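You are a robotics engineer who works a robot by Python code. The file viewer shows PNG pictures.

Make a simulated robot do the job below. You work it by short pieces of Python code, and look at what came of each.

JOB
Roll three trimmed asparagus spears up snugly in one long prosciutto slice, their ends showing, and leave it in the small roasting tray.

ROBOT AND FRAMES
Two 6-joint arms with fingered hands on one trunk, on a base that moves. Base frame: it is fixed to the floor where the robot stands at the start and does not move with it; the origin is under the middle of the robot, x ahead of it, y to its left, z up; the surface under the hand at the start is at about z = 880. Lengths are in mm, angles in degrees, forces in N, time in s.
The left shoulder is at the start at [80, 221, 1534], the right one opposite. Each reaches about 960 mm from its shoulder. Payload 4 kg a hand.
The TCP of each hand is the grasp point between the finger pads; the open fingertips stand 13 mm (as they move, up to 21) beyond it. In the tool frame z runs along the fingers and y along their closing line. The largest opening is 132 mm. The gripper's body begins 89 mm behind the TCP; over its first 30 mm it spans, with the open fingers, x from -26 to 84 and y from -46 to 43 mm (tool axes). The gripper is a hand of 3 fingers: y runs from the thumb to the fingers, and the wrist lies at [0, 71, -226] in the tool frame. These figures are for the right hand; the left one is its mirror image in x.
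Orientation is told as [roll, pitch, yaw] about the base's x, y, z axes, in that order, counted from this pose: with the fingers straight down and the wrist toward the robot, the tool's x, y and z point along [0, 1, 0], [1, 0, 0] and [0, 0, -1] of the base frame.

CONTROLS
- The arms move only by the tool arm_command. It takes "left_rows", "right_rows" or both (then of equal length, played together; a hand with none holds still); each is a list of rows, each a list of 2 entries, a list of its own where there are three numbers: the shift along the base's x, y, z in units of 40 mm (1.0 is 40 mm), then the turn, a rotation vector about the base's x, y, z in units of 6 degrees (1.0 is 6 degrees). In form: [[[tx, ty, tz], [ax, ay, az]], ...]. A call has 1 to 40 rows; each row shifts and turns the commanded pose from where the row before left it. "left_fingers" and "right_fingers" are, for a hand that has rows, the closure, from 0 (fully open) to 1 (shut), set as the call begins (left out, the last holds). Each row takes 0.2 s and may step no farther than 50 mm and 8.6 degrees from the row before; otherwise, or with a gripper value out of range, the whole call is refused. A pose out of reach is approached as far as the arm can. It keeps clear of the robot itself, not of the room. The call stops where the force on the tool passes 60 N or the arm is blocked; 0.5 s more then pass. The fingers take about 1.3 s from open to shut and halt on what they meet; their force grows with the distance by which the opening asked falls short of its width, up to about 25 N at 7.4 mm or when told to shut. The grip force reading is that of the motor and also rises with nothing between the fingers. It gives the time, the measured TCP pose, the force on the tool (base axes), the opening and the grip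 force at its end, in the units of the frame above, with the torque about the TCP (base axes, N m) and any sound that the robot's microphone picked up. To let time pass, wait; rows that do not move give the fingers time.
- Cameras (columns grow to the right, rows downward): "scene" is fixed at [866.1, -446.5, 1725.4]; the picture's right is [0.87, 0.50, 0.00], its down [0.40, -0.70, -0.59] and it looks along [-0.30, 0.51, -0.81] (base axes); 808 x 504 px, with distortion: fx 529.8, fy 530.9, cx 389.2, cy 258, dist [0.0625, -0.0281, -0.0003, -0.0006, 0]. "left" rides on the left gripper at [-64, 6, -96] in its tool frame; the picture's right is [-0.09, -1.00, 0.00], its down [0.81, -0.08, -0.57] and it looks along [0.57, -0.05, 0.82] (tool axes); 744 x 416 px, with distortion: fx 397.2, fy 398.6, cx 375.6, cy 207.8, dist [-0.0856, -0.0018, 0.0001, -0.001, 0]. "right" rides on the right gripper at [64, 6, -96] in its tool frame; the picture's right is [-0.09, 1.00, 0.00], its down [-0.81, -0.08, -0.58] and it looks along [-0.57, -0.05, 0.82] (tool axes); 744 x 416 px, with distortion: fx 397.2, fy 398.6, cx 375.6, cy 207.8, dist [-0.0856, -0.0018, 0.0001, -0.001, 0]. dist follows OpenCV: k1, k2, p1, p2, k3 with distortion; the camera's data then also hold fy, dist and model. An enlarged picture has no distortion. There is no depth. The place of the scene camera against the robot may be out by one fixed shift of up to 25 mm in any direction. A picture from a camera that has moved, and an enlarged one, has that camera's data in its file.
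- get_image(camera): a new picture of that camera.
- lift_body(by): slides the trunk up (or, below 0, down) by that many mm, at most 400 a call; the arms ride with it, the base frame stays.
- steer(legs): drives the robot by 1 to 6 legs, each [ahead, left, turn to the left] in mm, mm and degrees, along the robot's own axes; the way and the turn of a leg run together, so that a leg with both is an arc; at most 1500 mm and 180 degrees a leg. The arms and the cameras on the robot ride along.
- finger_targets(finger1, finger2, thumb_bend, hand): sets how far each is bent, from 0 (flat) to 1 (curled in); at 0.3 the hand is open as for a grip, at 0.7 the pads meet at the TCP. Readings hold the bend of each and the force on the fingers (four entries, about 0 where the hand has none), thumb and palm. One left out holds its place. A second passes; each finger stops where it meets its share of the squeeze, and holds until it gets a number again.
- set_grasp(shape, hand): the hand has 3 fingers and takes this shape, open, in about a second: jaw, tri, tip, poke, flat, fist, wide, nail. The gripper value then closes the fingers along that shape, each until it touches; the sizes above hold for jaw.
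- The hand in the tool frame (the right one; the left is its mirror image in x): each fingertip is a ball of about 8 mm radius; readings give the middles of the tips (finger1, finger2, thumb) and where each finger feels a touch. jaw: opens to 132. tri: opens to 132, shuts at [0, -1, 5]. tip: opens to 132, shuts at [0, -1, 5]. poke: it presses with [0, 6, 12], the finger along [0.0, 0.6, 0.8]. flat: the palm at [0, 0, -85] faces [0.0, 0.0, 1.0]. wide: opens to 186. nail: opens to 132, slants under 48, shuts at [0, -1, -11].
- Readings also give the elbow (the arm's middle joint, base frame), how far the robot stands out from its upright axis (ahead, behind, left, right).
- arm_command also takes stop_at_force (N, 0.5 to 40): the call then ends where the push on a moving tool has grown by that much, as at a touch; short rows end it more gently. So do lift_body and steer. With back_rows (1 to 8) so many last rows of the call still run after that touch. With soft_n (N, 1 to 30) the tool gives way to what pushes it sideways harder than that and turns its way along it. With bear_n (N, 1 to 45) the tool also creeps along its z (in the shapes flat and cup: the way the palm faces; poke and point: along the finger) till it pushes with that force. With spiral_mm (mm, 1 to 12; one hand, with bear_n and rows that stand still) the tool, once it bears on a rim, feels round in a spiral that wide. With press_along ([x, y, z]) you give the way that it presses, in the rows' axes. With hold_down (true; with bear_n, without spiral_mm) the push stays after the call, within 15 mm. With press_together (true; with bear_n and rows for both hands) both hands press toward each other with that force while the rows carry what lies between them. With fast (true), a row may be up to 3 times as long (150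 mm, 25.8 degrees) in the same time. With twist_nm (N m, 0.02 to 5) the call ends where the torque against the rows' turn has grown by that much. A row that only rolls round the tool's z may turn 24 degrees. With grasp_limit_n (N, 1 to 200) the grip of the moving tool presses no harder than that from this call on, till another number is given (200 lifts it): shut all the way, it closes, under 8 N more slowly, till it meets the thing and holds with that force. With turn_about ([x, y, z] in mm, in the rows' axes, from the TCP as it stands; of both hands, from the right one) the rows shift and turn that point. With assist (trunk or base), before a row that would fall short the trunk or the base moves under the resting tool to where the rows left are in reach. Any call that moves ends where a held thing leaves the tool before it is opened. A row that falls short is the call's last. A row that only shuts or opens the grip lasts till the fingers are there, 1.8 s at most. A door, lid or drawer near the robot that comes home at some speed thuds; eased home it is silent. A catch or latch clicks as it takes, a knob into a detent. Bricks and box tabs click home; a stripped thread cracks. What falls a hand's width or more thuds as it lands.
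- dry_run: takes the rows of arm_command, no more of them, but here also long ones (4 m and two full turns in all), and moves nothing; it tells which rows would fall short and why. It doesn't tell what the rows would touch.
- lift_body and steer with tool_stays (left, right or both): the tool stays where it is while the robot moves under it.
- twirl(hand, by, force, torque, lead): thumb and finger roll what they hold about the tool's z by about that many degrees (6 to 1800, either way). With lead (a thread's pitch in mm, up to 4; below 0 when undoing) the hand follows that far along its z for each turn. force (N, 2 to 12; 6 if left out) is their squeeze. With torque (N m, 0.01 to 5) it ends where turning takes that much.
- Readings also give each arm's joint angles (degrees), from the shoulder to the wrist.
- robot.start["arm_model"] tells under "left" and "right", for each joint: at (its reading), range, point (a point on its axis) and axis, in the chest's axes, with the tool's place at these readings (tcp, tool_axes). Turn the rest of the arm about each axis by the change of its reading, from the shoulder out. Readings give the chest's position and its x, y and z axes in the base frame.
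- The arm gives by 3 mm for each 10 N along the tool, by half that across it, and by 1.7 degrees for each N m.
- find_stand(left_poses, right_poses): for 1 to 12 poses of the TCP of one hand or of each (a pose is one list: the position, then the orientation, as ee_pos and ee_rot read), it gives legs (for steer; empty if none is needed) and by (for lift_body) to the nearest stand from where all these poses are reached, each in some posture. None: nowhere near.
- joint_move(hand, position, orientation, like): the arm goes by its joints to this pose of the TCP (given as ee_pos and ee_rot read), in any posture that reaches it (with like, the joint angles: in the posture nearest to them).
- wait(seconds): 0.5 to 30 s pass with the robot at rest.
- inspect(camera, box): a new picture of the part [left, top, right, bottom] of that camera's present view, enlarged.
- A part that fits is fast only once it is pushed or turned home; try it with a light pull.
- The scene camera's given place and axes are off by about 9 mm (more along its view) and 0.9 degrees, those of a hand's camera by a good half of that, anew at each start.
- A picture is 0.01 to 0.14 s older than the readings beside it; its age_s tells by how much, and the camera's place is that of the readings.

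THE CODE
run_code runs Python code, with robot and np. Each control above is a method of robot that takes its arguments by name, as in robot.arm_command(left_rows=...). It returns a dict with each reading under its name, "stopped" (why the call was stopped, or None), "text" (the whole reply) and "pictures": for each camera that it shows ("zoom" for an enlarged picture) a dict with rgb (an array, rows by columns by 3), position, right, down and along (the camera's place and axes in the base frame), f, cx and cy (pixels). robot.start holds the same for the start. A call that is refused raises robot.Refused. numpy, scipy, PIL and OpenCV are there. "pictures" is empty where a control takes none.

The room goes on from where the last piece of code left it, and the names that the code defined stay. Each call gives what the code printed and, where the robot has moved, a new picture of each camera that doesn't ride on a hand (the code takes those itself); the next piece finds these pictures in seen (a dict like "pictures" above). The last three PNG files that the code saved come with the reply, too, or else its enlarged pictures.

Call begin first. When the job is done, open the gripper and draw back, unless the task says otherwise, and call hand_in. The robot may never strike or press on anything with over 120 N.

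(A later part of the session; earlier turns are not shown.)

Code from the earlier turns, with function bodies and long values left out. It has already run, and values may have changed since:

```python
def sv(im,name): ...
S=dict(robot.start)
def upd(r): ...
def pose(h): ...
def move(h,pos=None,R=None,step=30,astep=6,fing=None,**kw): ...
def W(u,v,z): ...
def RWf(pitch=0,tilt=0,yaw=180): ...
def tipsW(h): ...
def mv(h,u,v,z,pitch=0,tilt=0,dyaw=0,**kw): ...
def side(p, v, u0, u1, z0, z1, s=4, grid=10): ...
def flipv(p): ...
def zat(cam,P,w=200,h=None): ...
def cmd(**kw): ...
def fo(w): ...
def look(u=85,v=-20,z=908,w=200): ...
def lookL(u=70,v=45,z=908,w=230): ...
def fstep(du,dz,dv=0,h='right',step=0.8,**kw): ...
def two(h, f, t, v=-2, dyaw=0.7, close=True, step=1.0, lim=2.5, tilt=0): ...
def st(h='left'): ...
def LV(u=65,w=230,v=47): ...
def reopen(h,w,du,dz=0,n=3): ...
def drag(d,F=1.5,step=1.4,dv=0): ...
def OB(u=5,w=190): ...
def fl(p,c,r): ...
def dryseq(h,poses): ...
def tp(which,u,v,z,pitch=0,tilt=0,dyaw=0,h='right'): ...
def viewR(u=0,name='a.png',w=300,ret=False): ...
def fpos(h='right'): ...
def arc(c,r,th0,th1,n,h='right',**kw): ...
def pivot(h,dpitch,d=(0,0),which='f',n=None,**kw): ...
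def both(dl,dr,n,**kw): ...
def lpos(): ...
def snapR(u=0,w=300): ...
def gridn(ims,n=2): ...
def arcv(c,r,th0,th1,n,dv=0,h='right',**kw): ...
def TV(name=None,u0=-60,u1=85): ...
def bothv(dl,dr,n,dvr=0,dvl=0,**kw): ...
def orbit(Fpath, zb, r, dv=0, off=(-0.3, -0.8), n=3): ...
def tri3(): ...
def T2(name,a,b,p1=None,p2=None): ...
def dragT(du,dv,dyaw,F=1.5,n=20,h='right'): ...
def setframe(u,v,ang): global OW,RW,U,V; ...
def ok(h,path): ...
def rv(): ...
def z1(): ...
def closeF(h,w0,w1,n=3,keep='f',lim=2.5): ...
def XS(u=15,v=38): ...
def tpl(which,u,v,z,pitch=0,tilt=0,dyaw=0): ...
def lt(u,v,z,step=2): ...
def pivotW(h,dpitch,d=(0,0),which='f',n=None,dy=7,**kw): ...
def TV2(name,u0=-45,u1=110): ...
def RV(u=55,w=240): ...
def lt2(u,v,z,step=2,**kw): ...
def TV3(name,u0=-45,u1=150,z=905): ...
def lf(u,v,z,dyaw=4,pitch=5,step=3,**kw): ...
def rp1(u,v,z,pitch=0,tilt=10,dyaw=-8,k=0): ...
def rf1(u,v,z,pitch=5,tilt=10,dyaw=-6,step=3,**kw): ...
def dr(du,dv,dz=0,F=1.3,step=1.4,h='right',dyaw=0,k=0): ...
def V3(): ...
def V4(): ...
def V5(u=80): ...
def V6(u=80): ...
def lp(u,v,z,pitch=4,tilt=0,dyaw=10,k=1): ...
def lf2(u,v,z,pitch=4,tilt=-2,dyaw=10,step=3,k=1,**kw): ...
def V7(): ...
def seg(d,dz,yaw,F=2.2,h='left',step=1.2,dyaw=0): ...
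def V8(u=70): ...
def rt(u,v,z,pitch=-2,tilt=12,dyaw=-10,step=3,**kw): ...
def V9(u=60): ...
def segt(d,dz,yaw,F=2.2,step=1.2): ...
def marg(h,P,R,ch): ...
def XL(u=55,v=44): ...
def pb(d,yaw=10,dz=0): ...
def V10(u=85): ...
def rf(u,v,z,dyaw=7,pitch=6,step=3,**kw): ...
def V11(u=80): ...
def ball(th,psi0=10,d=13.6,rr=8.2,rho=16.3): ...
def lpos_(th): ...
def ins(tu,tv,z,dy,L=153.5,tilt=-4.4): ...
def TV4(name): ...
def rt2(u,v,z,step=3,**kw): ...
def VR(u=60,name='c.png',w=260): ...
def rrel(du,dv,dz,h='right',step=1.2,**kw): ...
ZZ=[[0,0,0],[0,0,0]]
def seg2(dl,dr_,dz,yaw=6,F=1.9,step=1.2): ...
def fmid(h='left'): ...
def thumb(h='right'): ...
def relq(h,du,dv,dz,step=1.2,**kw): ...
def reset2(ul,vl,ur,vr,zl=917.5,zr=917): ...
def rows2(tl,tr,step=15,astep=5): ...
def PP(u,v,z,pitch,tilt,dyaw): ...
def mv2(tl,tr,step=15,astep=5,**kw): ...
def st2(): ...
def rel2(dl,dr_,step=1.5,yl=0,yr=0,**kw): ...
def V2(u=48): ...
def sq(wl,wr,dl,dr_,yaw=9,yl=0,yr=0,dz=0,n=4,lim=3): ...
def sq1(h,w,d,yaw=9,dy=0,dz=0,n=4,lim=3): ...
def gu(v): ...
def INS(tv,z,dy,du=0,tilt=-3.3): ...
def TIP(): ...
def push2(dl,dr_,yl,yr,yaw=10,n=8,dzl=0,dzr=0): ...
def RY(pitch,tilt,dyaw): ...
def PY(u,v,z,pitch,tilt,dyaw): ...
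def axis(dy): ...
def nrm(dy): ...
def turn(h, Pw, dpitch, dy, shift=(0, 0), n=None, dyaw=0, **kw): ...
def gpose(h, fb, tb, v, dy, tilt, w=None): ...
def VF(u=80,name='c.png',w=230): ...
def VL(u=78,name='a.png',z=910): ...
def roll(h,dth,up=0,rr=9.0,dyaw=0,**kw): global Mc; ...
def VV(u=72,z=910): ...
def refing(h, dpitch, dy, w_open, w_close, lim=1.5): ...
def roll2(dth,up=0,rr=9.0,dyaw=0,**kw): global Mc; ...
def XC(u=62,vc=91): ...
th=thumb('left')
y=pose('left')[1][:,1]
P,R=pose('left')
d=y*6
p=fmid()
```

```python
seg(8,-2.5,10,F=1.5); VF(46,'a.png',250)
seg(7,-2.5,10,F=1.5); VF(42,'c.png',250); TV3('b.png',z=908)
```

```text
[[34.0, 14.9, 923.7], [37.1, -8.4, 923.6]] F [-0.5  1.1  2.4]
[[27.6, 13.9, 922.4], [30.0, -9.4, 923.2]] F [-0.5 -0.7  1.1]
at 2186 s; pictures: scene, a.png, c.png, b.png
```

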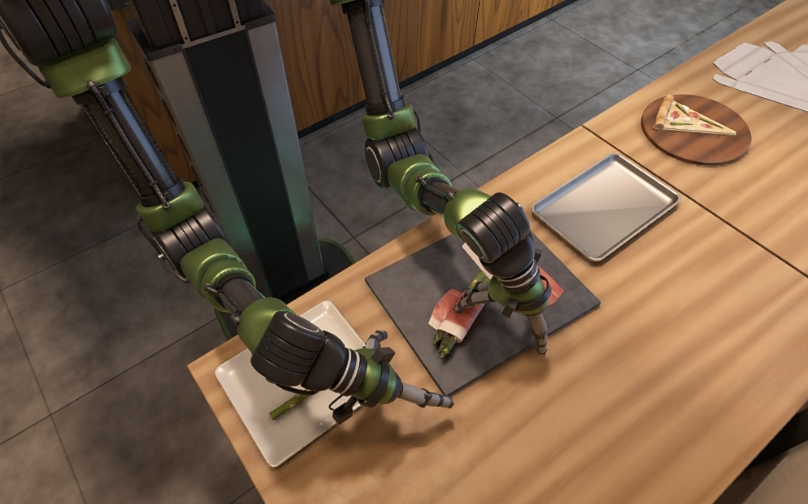

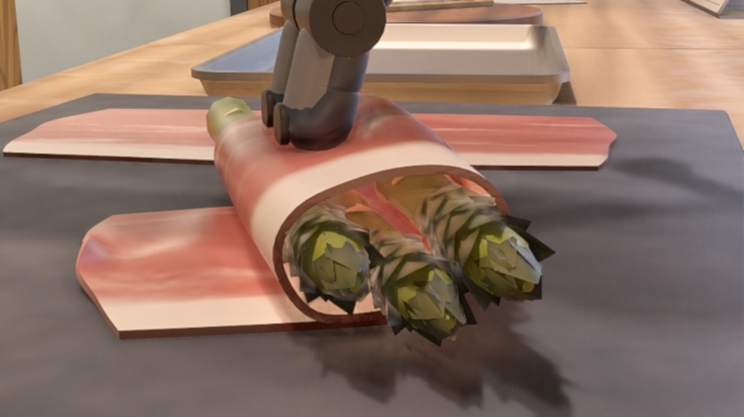

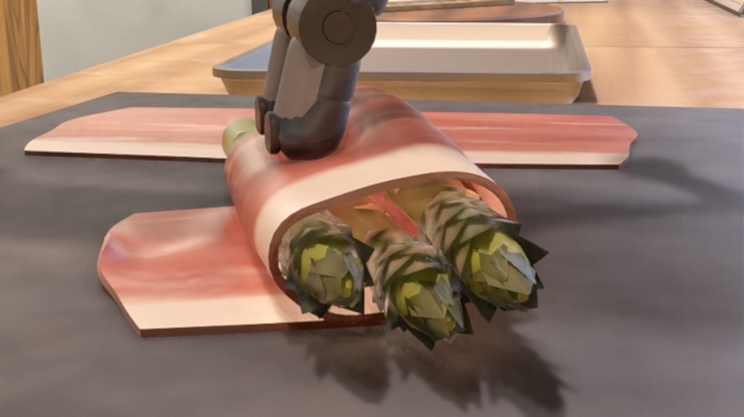

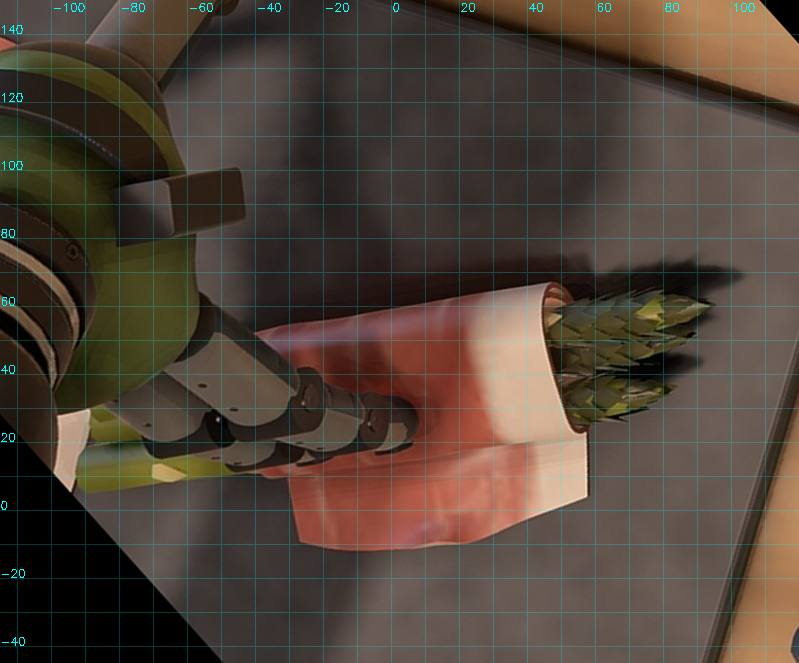

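```python
seg(4,-2,10,F=1.8); r=cmd(left_rows=[ZZ]*10,bear_n=1.8,press_along=[0,0,-1]); st('left'); VF(42,'a.png',250)
relq('left',0,0,5,1.0); VF(42,'b.png',250); relq('left',0,0,7,1.5); VF(42,'c.png',250); st('left')
```

```text
[[22.4, 14.3, 922.2], [25.8, -9.9, 921.7]] F [0.4 0.5 1.6]
left thumb [171.4  26.5 909.7] fing [ 24.4   1.5 921.3] w 131.4 gf 0.0 F [0.2 0.4 1.8] ff [0.0, 0.0, 0.1]
left thumb [171.   26.6 920. ] fing [ 24.    1.7 931.1] w 131.1 gf 0.1 F [ 0.5 -0.7 -0.7] ff [0.0, 0.1, 0.0]
at 2193 s; pictures: scene, a.png, b.png, c.png
```

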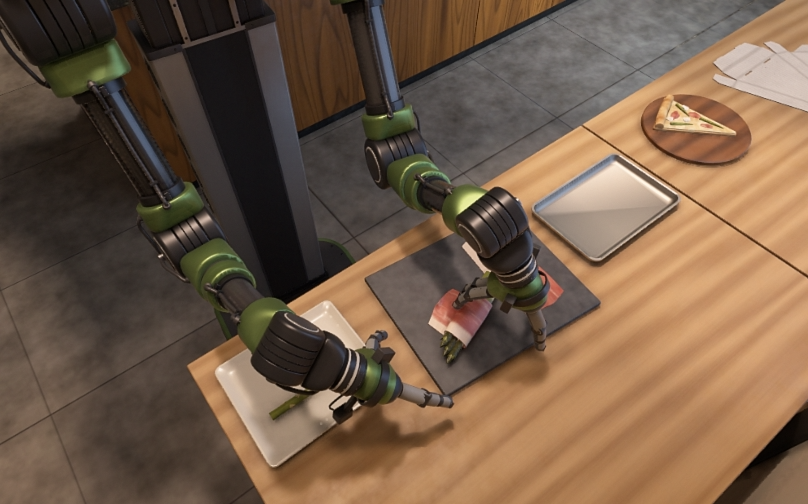

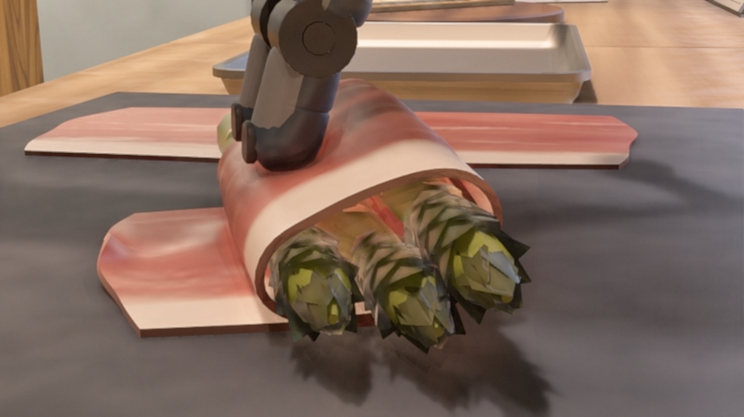

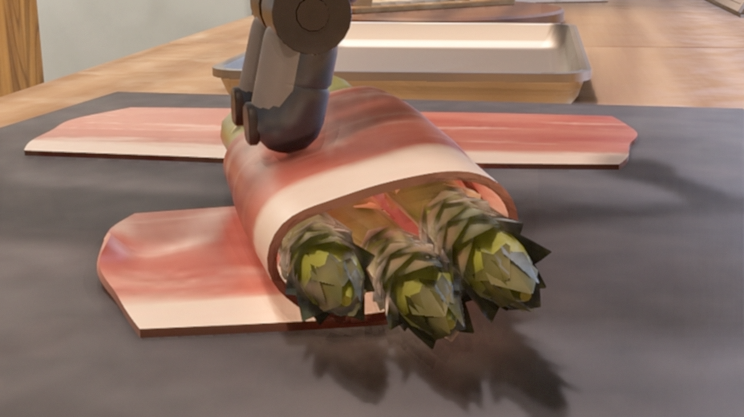

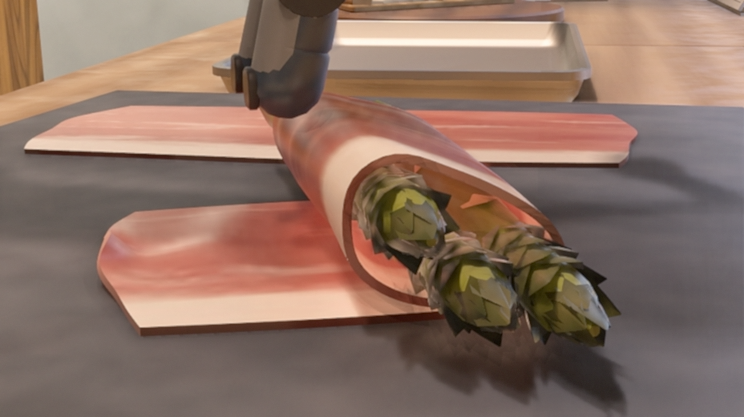

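```python
relq('left',-3,0,14,3); relq('left',0,12,20,7)
mv('left',30,115,975,0,-25,8,step=15); mv('left',28,160,930,0,-42,11,step=15)
sv(XL(48,45),'a.png'); VF(52,'c.png',230); TV3('b.png',z=910)
```

```text
at 2199 s; pictures: scene, a.png, c.png, b.png
```

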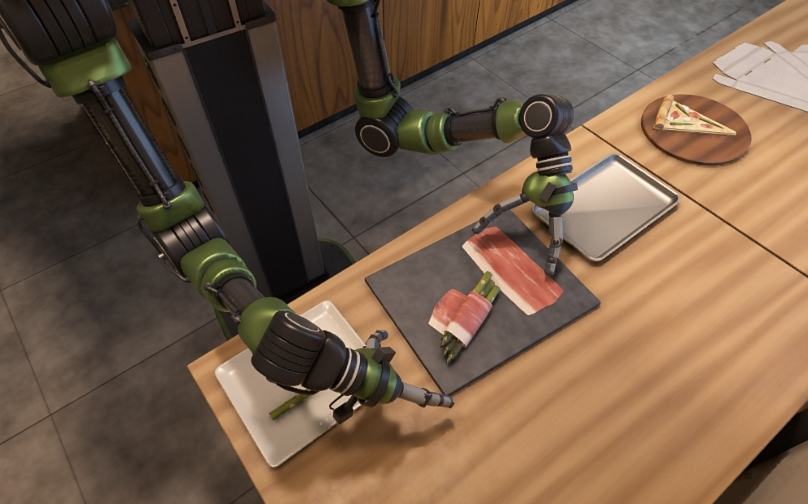

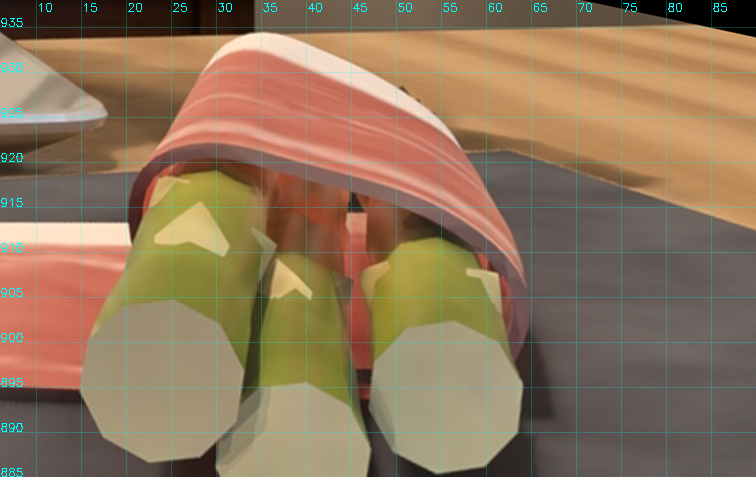

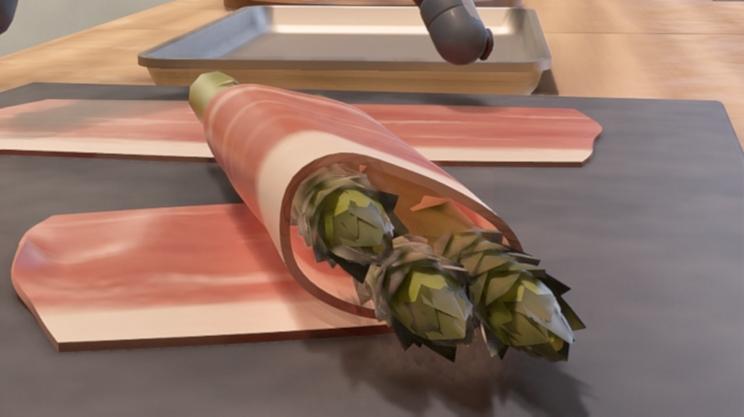

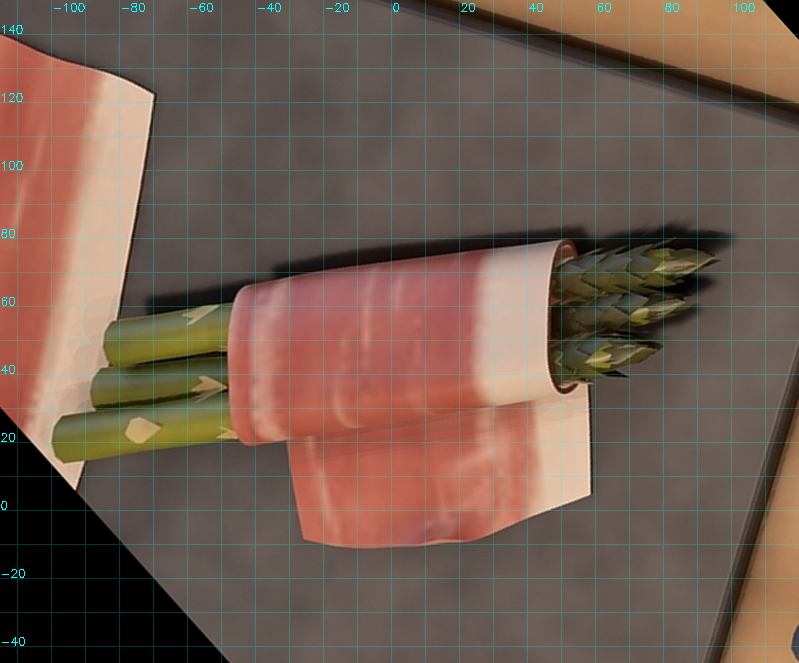

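```python
def fp(h,u,v,z,pitch,tilt,dy,which='f'):
    T=np.array(S[h+'_fingertips']); l=(T[0]+T[1])/2 if which=='f' else T[2]
    R=RY(pitch,tilt,dy); return W(u,v,z)-R@l,R
mv('left',45,120,975,0,-25,9,step=20,fing=fo(52)); cmd(left_rows=[ZZ]*2)
move('left',*fp('left',33,6,958,3,0,9),step=20); move('left',*fp('left',33,6,936,3,0,9),step=5,stop_at_force=3)
p=fmid(); relq('left',33-p[0],6-p[1],927-p[2],1.3,stop_at_force=2.5)
r=cmd(left_rows=[ZZ]*5,bear_n=1.3,press_along=[0,0,-1]); st('left'); VF(46,'a.png',250)
seg(8,-3.5,9,F=1.5); VF(44,'b.png',250)
seg(6,-4,9,F=1.5); VF(42,'c.png',250)
```

```text
left thumb [103.1  17.5 925.7] fing [ 34.    6.9 928. ] w 52.9 gf 0.1 F [-0.5  0.7 -0.3] ff [0.0, 0.0, 0.1]
[[23.3, 19.6, 923.8], [27.5, -5.1, 925.0]] F [-0.2  0.3  0.3]
[[17.6, 17.6, 917.8], [20.8, -6.7, 917.6]] F [-1.2 -0.2  1.9]
at 2212 s; pictures: scene, a.png, b.png, c.png
```

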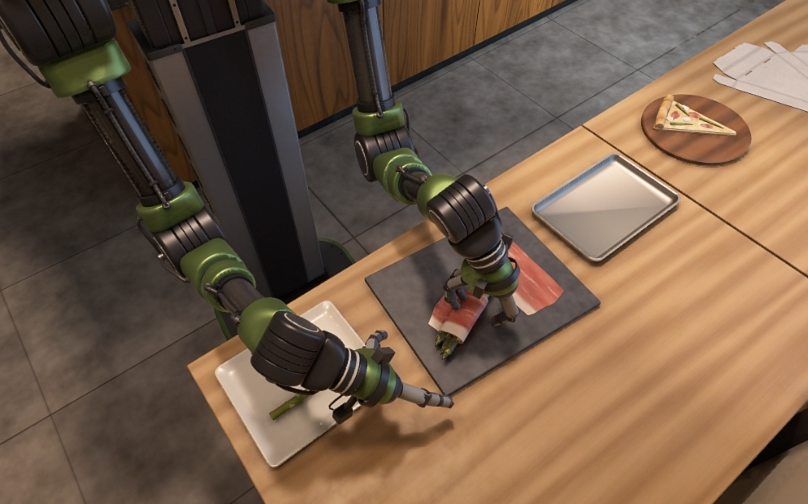

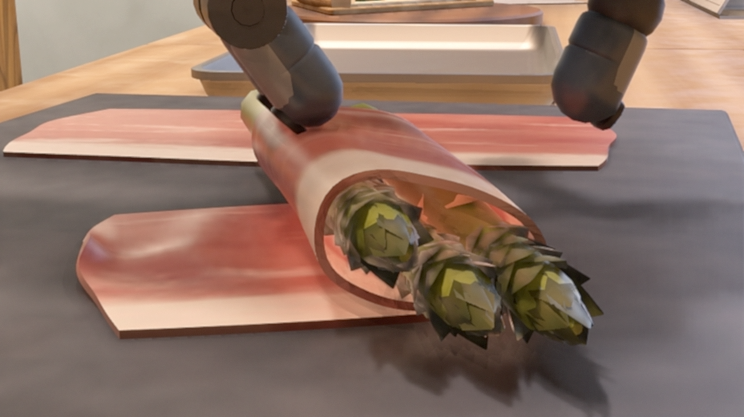

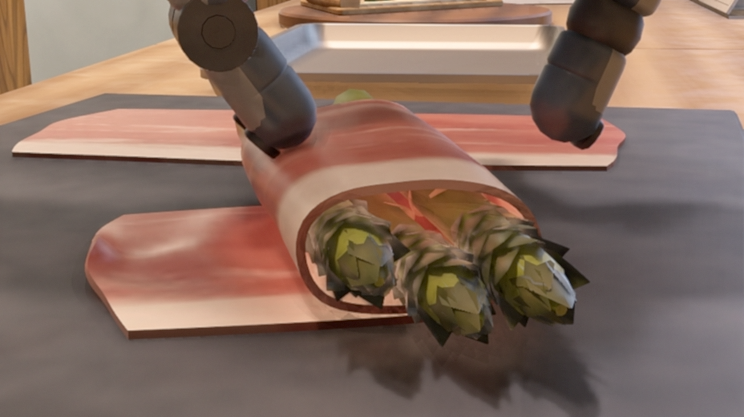

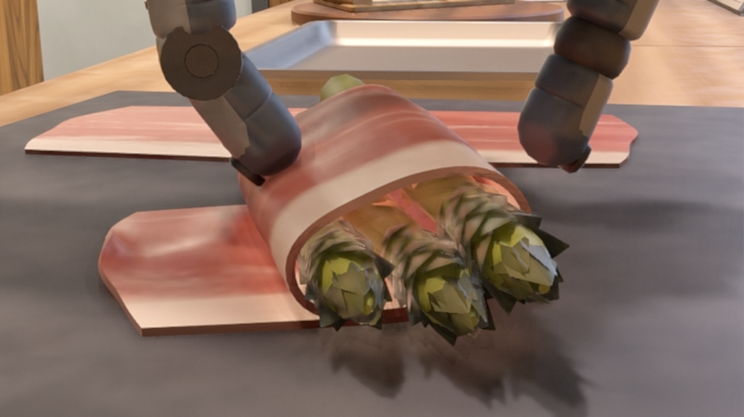

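```python
print({k:v for k,v in S.items() if k.startswith('left_') and ('bend' in k or 'finger' in k)})
```

```text
{'left_finger_force': 0.0, 'left_bend': [0.54, 0.54, 0.54], 'left_finger forces': [0.0, 0.0, 0.1, 0.0, 0.1, 0.0], 'left_fingertips': [[-12.2, 34.4, 5.0], [12.3, 35.0, 5.2], [0.2, -34.9, 4.3]]}
at 2212 s; pictures: none, as the robot has not moved
```

```python
def ft(h,**kw):
    r=upd(robot.finger_targets(hand=h,**kw)); st(h); print(S[h+'_bend'],S[h+'_fingertips']); return r
ft('left',thumb_bend=0.66); VF(42,'a.png',250)
ft('left',thumb_bend=0.71); VF(42,'c.png',250); VL(40,'b.png',912)
```

```text
left thumb [ 83.   15.2 913.2] fing [ 19.5   5.6 917.4] w 50.1 gf 0.1 F [-0.4 -0.4  1.5] ff [0.1, 0.1, 0.1]
[0.54, 0.54, 0.59] [[-12.2, 34.4, 5.0], [11.7, 33.9, 5.3], [0.2, -30.2, 5.7]]
left thumb [ 71.6  13.4 913.6] fing [ 19.5   5.6 917.4] w 39.8 gf 0.0 F [-1.2 -0.3  2. ] ff [0.0, 0.0, 0.0]
[0.54, 0.54, 0.66] [[-12.2, 34.4, 5.0], [11.7, 33.9, 5.3], [0.2, -18.7, 6.0]]
at 2214 s; pictures: scene, a.png, c.png, b.png
```

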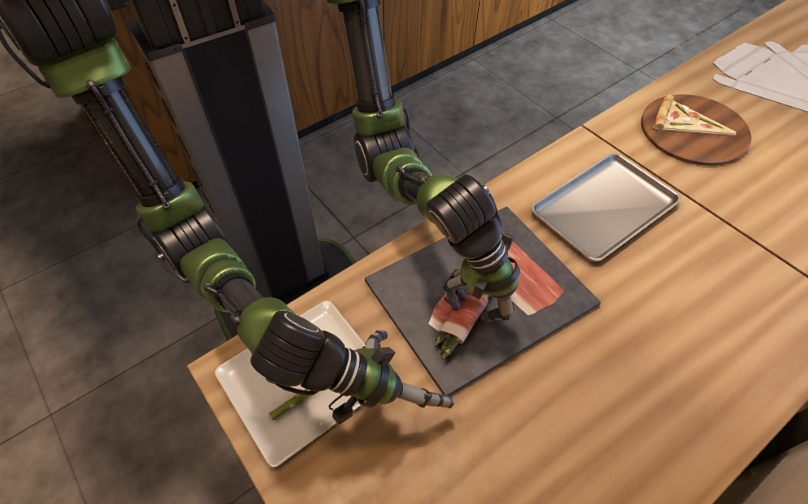

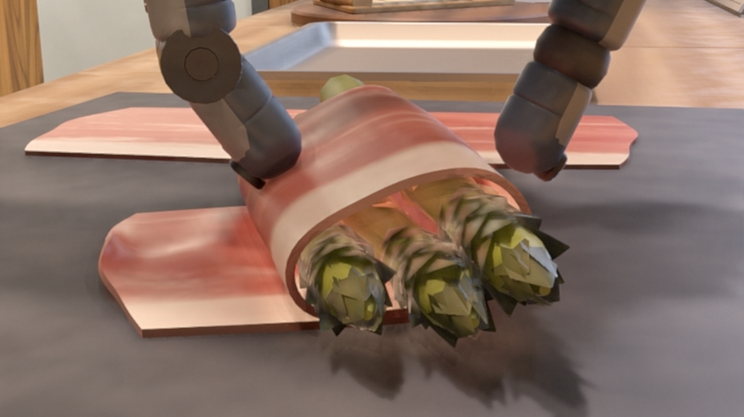

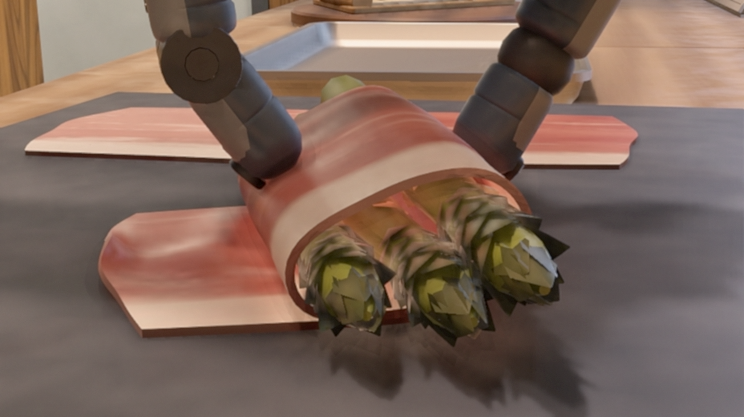

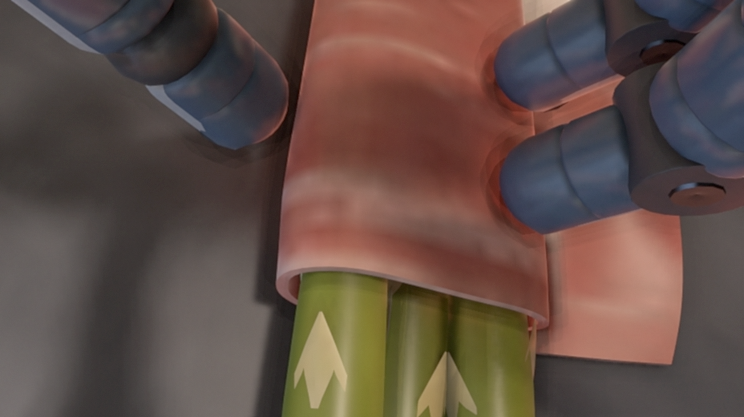

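```python
ft('left',thumb_bend=0.80); VF(42,'a.png',250)
ft('left',thumb_bend=0.80); VF(42,'c.png',250); VL(36,'b.png',912)
```

```text
left thumb [ 66.4  12.2 916.5] fing [ 19.2   5.4 916.9] w 34.0 gf 0.0 F [ 0.2 -0.4  2.5] ff [0.0, 0.0, 0.1]
[0.54, 0.54, 0.67] [[-11.7, 34.5, 6.2], [11.5, 34.7, 5.3], [0.5, -13.0, 3.5]]
left thumb [ 59.   11.1 918.7] fing [ 19.3   5.3 916.6] w 27.7 gf 0.2 F [-0.5 -0.6  1. ] ff [0.0, 0.0, 0.0]
[0.54, 0.54, 0.76] [[-11.7, 34.5, 6.2], [11.9, 34.2, 5.2], [0.6, -5.6, 1.4]]
at 2218 s; pictures: scene, a.png, c.png, b.png
```

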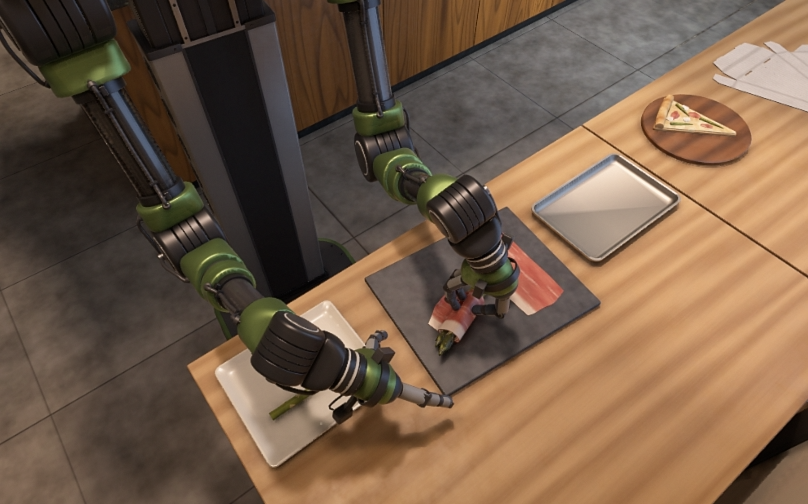

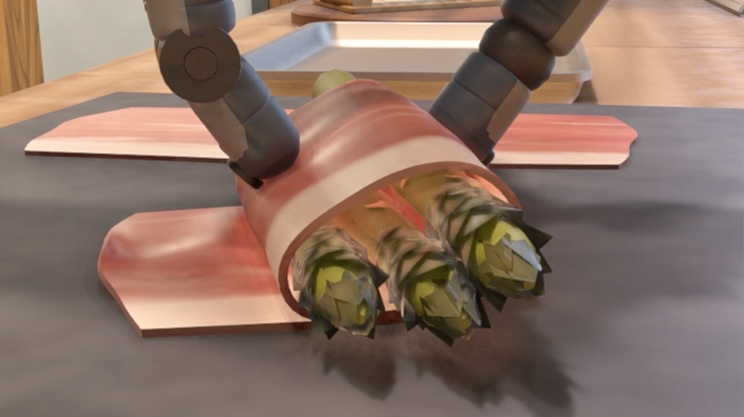

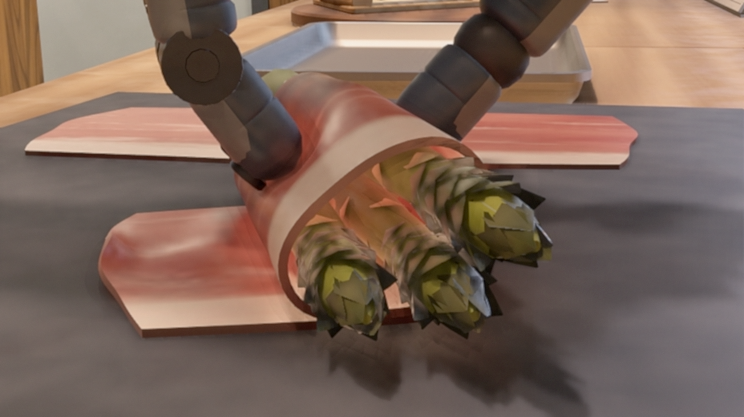

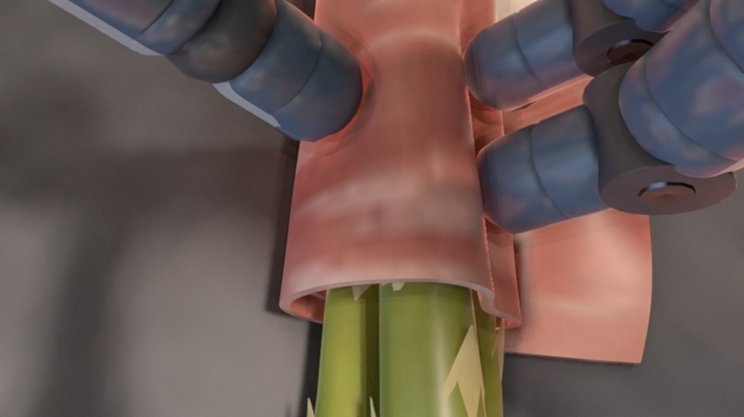

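```python
TV3('b.png',z=910); pr=zat('right',W(45,-48,908),190); sv(side(pr,-48,10,90,885,935,s=9,grid=5),'a.png'); st2()
```

```text
left f [17.3, 16.9, 916.1] [21.3, -6.3, 917.1] t [59.0, 11.1, 918.7] w 27.7 F [-0.5 -0.6  1. ] ff [0.0, 0.0, 0.0]
right f [-28.4, -156.9, 918.8] [-28.2, -138.9, 933.8] t [119.6, -156.9, 936.1] w 132.3 F [-0.5 -0.7 -0.3] ff [0.1, 0.0, 0.0]
at 2218 s; pictures: b.png, a.png
```

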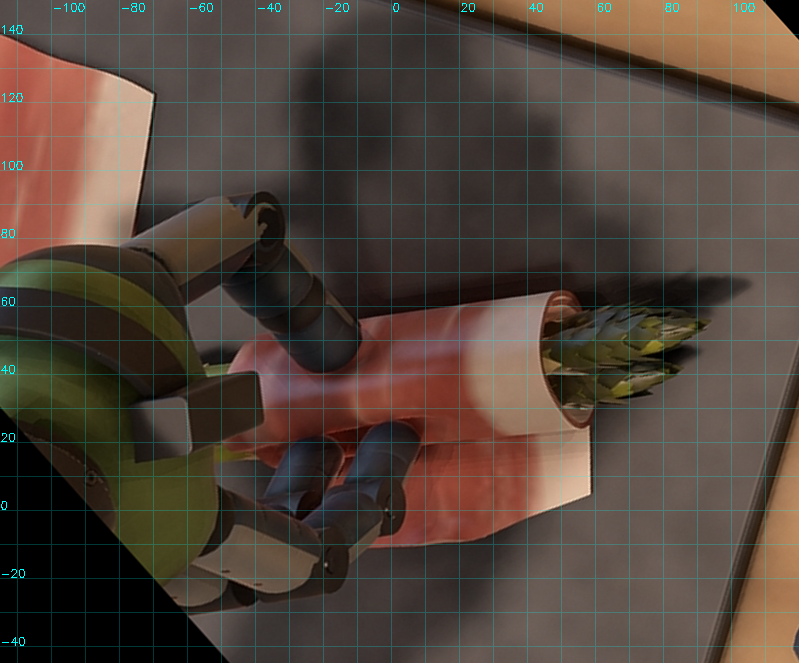

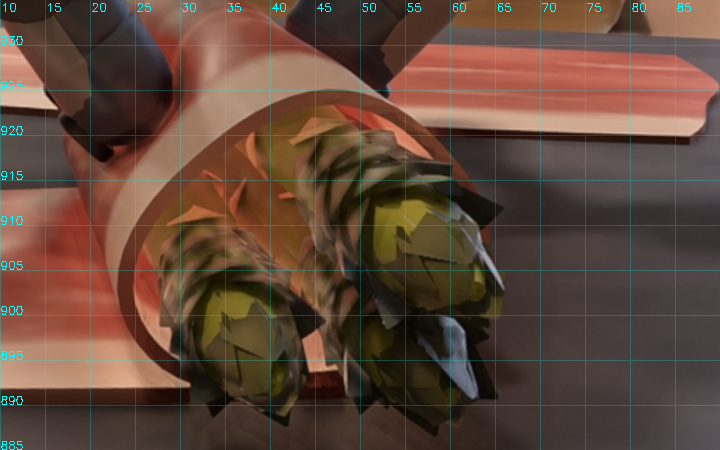

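```python
print(ok('right',[(W(10,-135,968),RWf(0,28,178)),tp('t',78,-42,950,4,14,2),tp('t',78,-40,916,4,14,2),tp('t',56,-42,916,4,14,2)]))
mv('right',10,-135,968,0,28,-2,step=20)
rt2(78,-44,948,step=15); rt2(78,-40,922,step=5,stop_at_force=3); p=thumb(); relq('right',74-p[0],-39-p[1],916-p[2],1.5,stop_at_force=2.5); st2()
relq('right',-13,-2,0,1.2,stop_at_force=2.5); st2(); VF(44,'c.png',400); TV3('b.png',z=910); VL(36,'a.png',912)
```

```text
(7, 'every row is in reach')
left f [17.2, 17.1, 916.8] [21.2, -6.2, 917.8] t [51.6, 11.6, 923.8] w 20.9 F [-1.  -0.2  1.5] ff [0.0, 0.1, 0.1]
right f [-72.9, -57.6, 920.8] [-73.3, -34.8, 926.4] t [75.1, -40.5, 915.7] w 132.3 F [-0.2  1.2  0.3] ff [0.1, 0.0, 0.0]
left f [17.2, 17.1, 916.7] [20.3, -7.0, 917.7] t [51.6, 11.6, 923.7] w 20.1 F [-1.1 -0.3  1.3] ff [0.0, 0.0, 0.1]
right f [-85.2, -57.6, 921.1] [-85.6, -34.9, 926.7] t [62.8, -40.6, 916.0] w 132.3 F [ 0.4 -0.  -0.1] ff [0.1, 0.1, 0.0]
at 2228 s; pictures: scene, c.png, b.png, a.png
```

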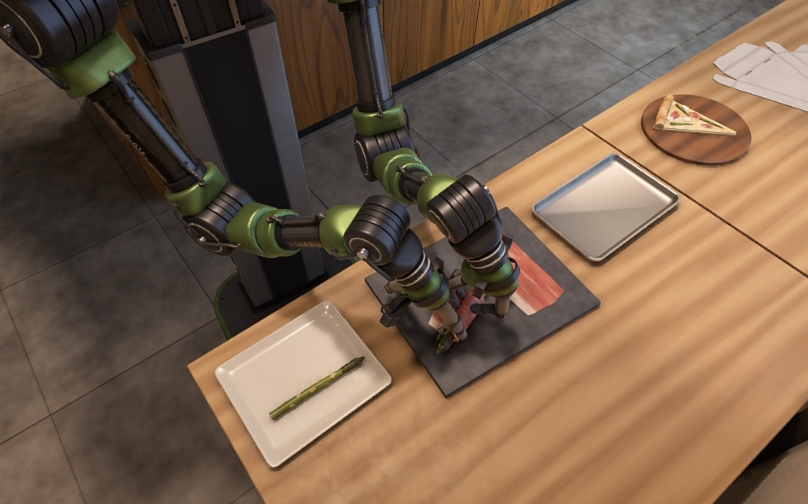

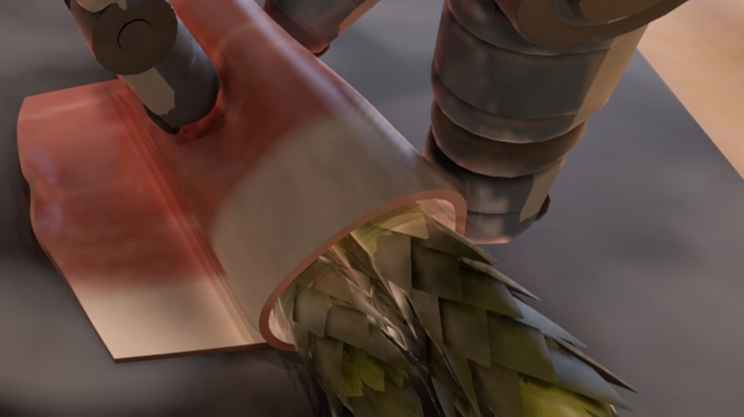

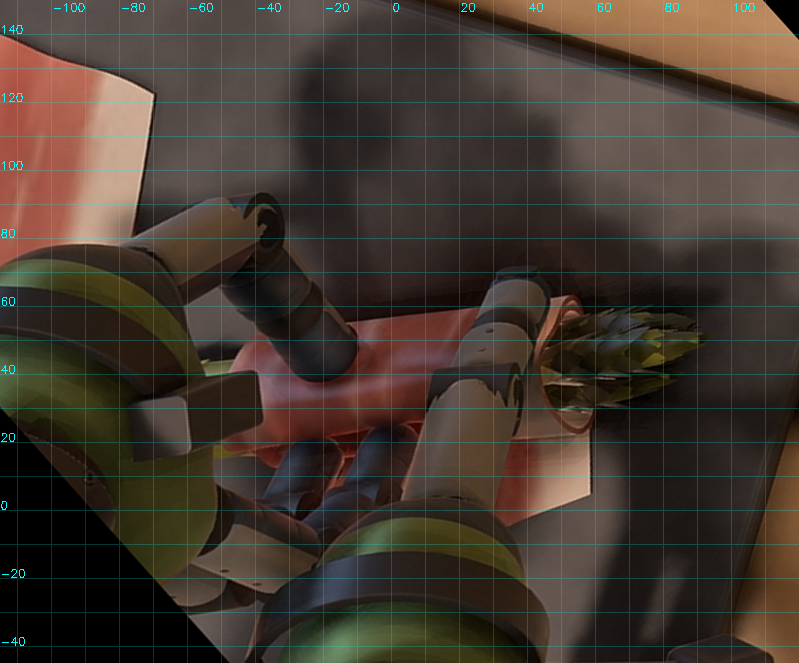

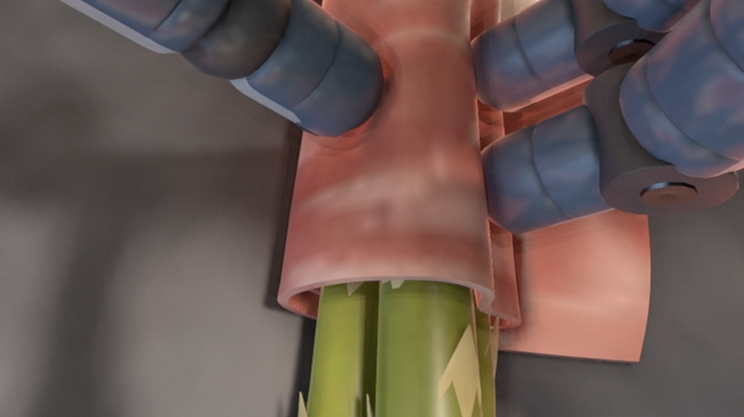

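```python
ft('left',thumb_bend=0.68)
relq('right',-5.5,-1,0,1.0,stop_at_force=2.5); st2(); VF(44,'c.png',400); TV3('b.png',z=910); VL(36,'a.png',912)
```

```text
left thumb [ 59.4  12.6 917.2] fing [ 19.2   5.6 917.5] w 27.5 gf 0.0 F [-0.9 -0.6  0.7] ff [0.0, 0.0, 0.0]
[0.54, 0.54, 0.72] [[-11.7, 34.5, 6.2], [11.9, 34.0, 4.8], [-0.6, -6.5, 3.5]]
NOTE: ['stopped in row 2 (left hand): the held thing left the tool; the commanded pose is now the measured one']
left f [17.6, 16.9, 917.2] [21.3, -6.1, 918.2] t [64.5, 13.1, 916.0] w 32.6 F [-1.2  0.2  0.8] ff [0.0, 0.0, 0.1]
right f [-85.8, -57.6, 921.5] [-86.1, -34.8, 927.1] t [62.2, -40.5, 916.4] w 132.3 F [ 0.8 -0.2 -0.5] ff [0.0, 0.0, 0.0]
at 2230 s; pictures: scene, c.png, b.png, a.png
```

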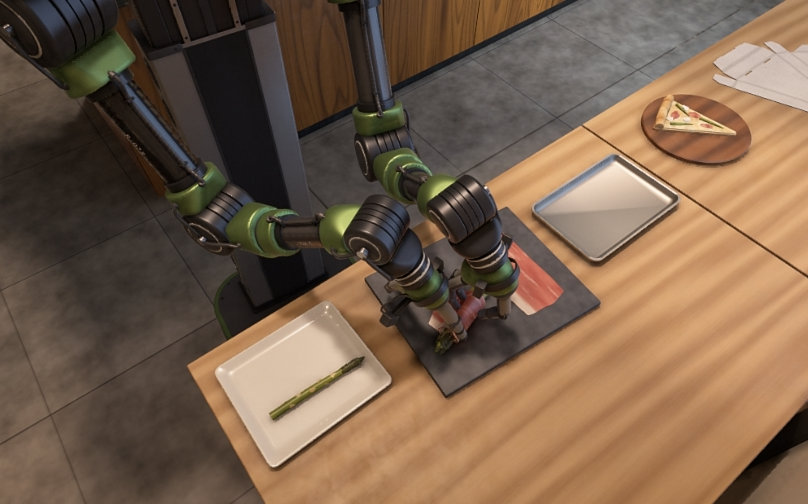

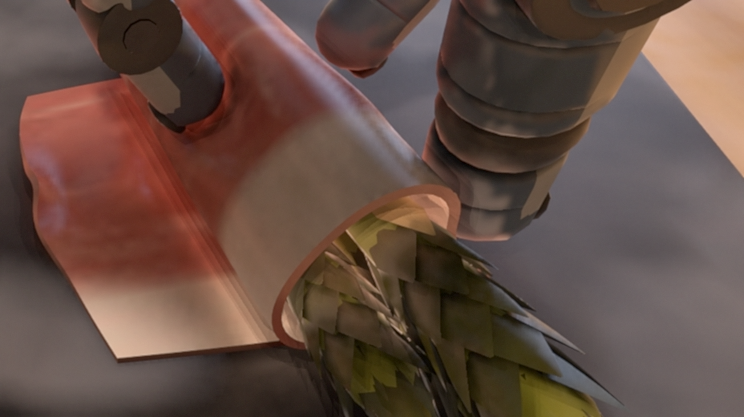

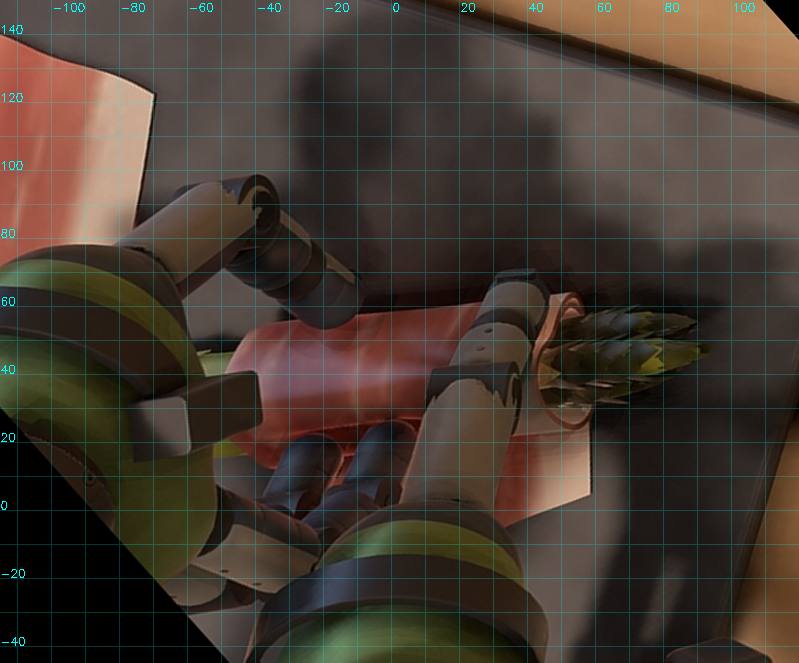

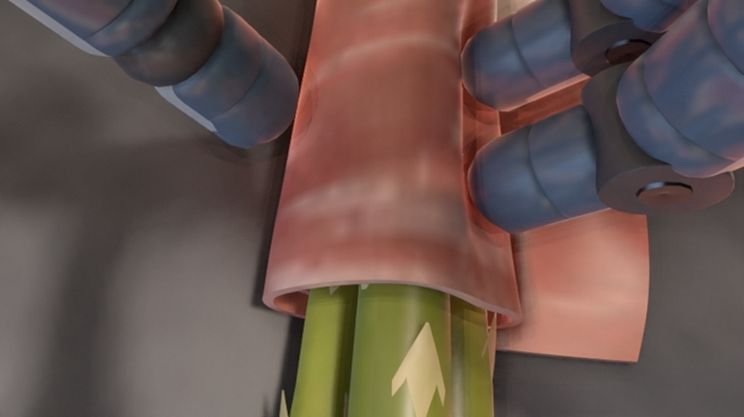

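```python
relq('left',-3,0,3,1.0); VF(44,'c.png',400); relq('left',-2,0,10,2.5); relq('left',0,12,25,7)
mv('left',30,115,975,0,-25,8,step=15,fing=0.0); mv('left',20,160,930,0,-42,9,step=15)
sv(XL(34,43),'a.png'); TV3('b.png',z=908); XC(28,89); st('right')
```

```text
right thumb [ 63.3 -41.7 915.4] fing [-84.9 -47.4 923.3] w 132.3 gf 0.1 F [ 0.3  0.2 -0.4] ff [0.0, 0.1, 0.1]
at 2237 s; pictures: scene, a.png, b.png, c.png
```

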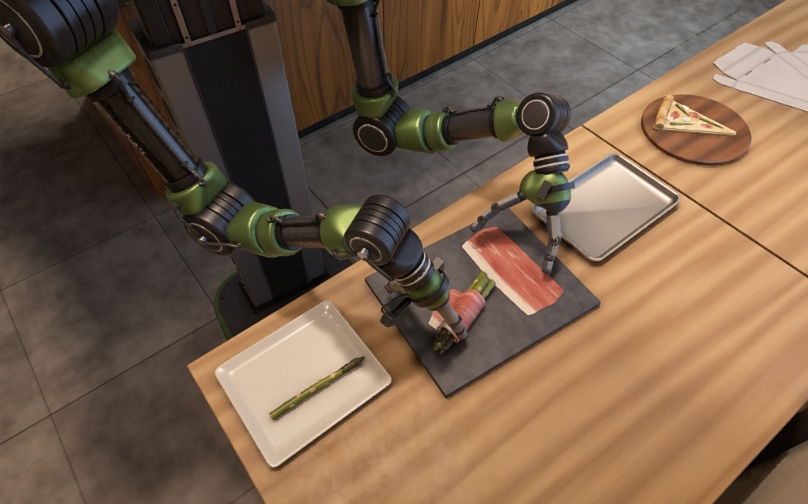

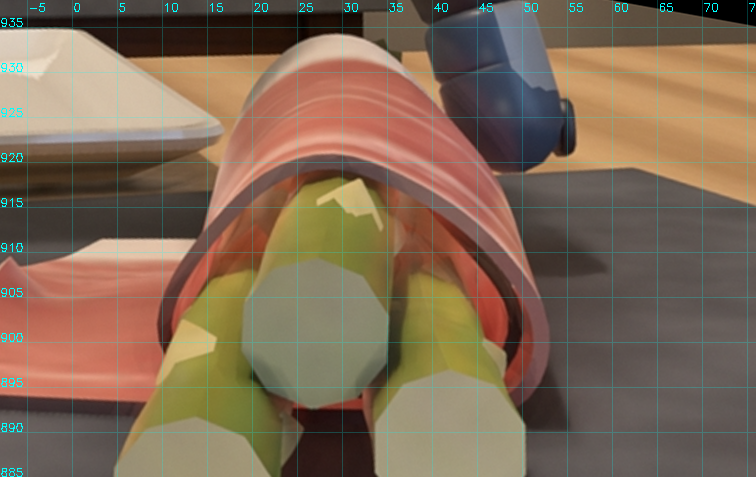

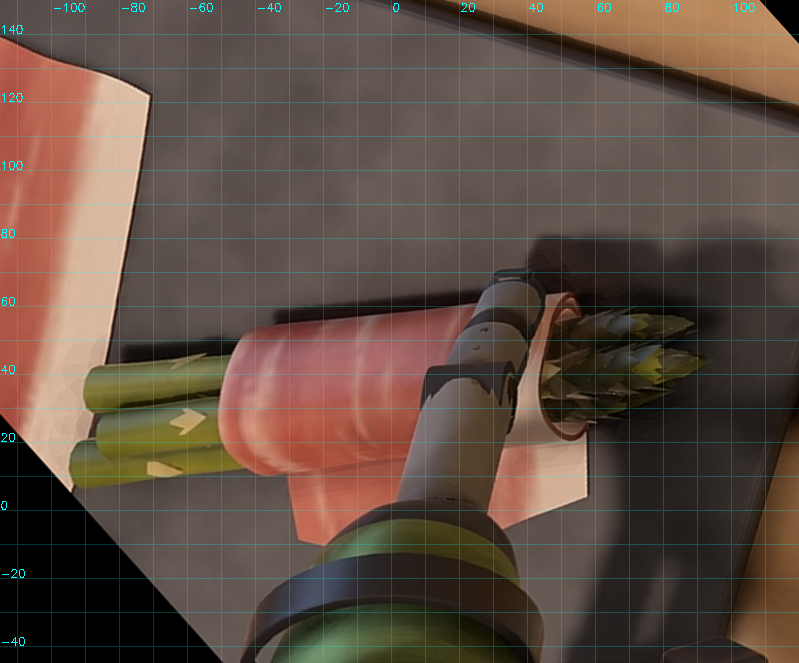

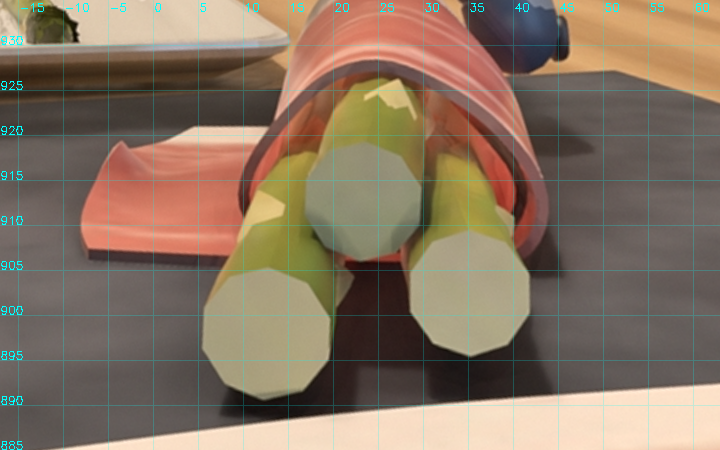

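```python
relq('right',5,0,4,2); relq('right',3,-4,28,7)
mv('right',20,-110,975,0,20,4,step=18,fing=fo(56)); mv('left',30,110,975,0,-20,8,step=18,fing=fo(56))
mv2(PP(32,42,955,0,-7,8),PP(42,-46,955,0,7,8))
mv2(PP(34,25,938,0,-7,8),PP(41,-30,938,0,7,8),step=5,stop_at_force=3)
rel2((0,0,-19),(0,0,-19),step=3,stop_at_force=2.5)
zl=tipsW('left')[:2,2].min(); zr=tipsW('right')[:2,2].min()
rel2((0,0,904.6-zl),(0,0,904.6-zr),step=1.2,stop_at_force=2.5); st2(); VV(34,906)
```

```text
left f [-1.3, 30.7, 904.1] [1.9, 7.7, 908.6] t [72.7, 29.5, 905.6] w 56.7 F [ 0.5  0.2 -0.3] ff [0.1, 0.1, 0.0]
right f [6.7, -45.9, 905.8] [4.0, -22.3, 907.9] t [78.4, -24.1, 909.2] w 56.2 F [0.  0.3 0.2] ff [0.1, 0.0, 0.0]
at 2251 s; pictures: scene, a.png, c.png
```

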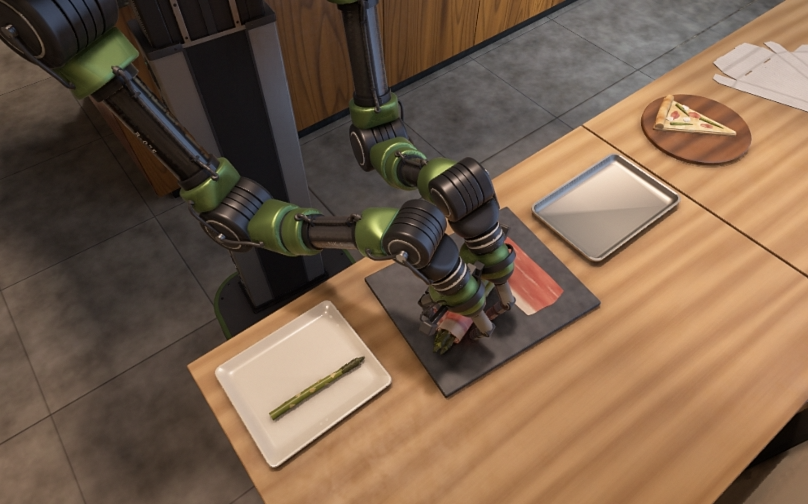

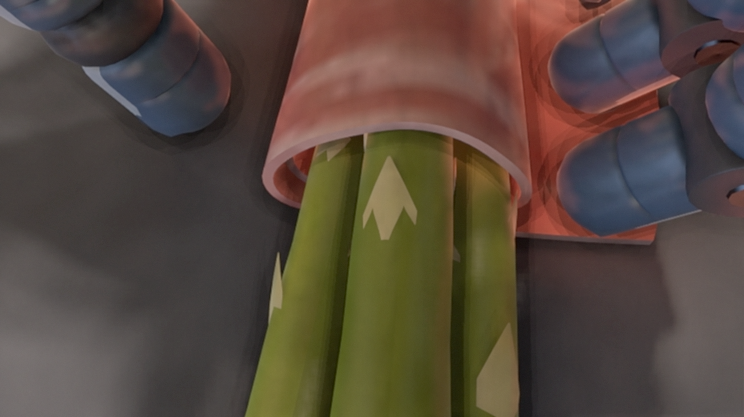

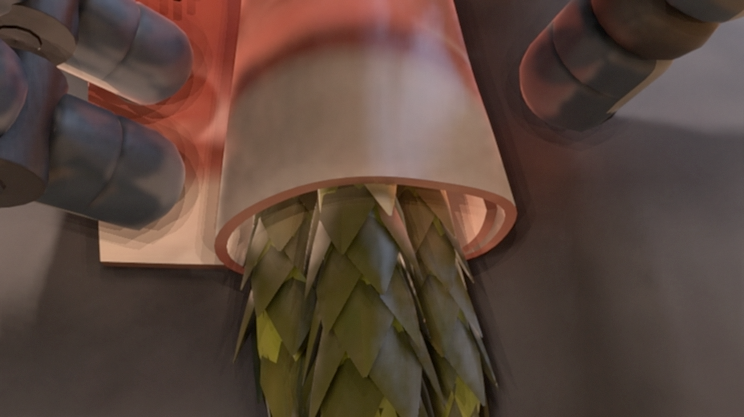

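```python
sq(51,50.5,2,2.2,yaw=9,lim=1); sq(46,45,2,2.4,yaw=9,lim=1,yr=1); st2()
sq(41,40,1.5,2.2,yaw=9,lim=1,yr=1,yl=1); cmd(left_rows=[ZZ]*3); st2(); VV(38,906)
```

```text
left f [8.1, 33.0, 905.4] [8.7, 9.1, 907.2] t [71.3, 29.5, 907.5] w 45.7 F [-0.5  0.2  0.5] ff [0.0, 0.1, 0.0]
right f [17.7, -44.2, 905.9] [13.9, -20.8, 908.6] t [77.2, -23.0, 909.2] w 45.6 F [-0.1 -0.   0.2] ff [0.0, 0.0, 0.0]
left f [10.6, 33.4, 905.7] [14.6, 9.6, 908.5] t [70.7, 31.3, 906.0] w 41.4 F [-0.6 -0.   0.1] ff [0.1, 0.0, 0.0]
right f [18.8, -43.4, 904.2] [16.5, -20.7, 906.4] t [74.8, -22.3, 908.5] w 40.1 F [ 1.5 -0.2  0.7] ff [0.0, 0.1, 0.1]
at 2256 s; pictures: scene, a.png, c.png
```

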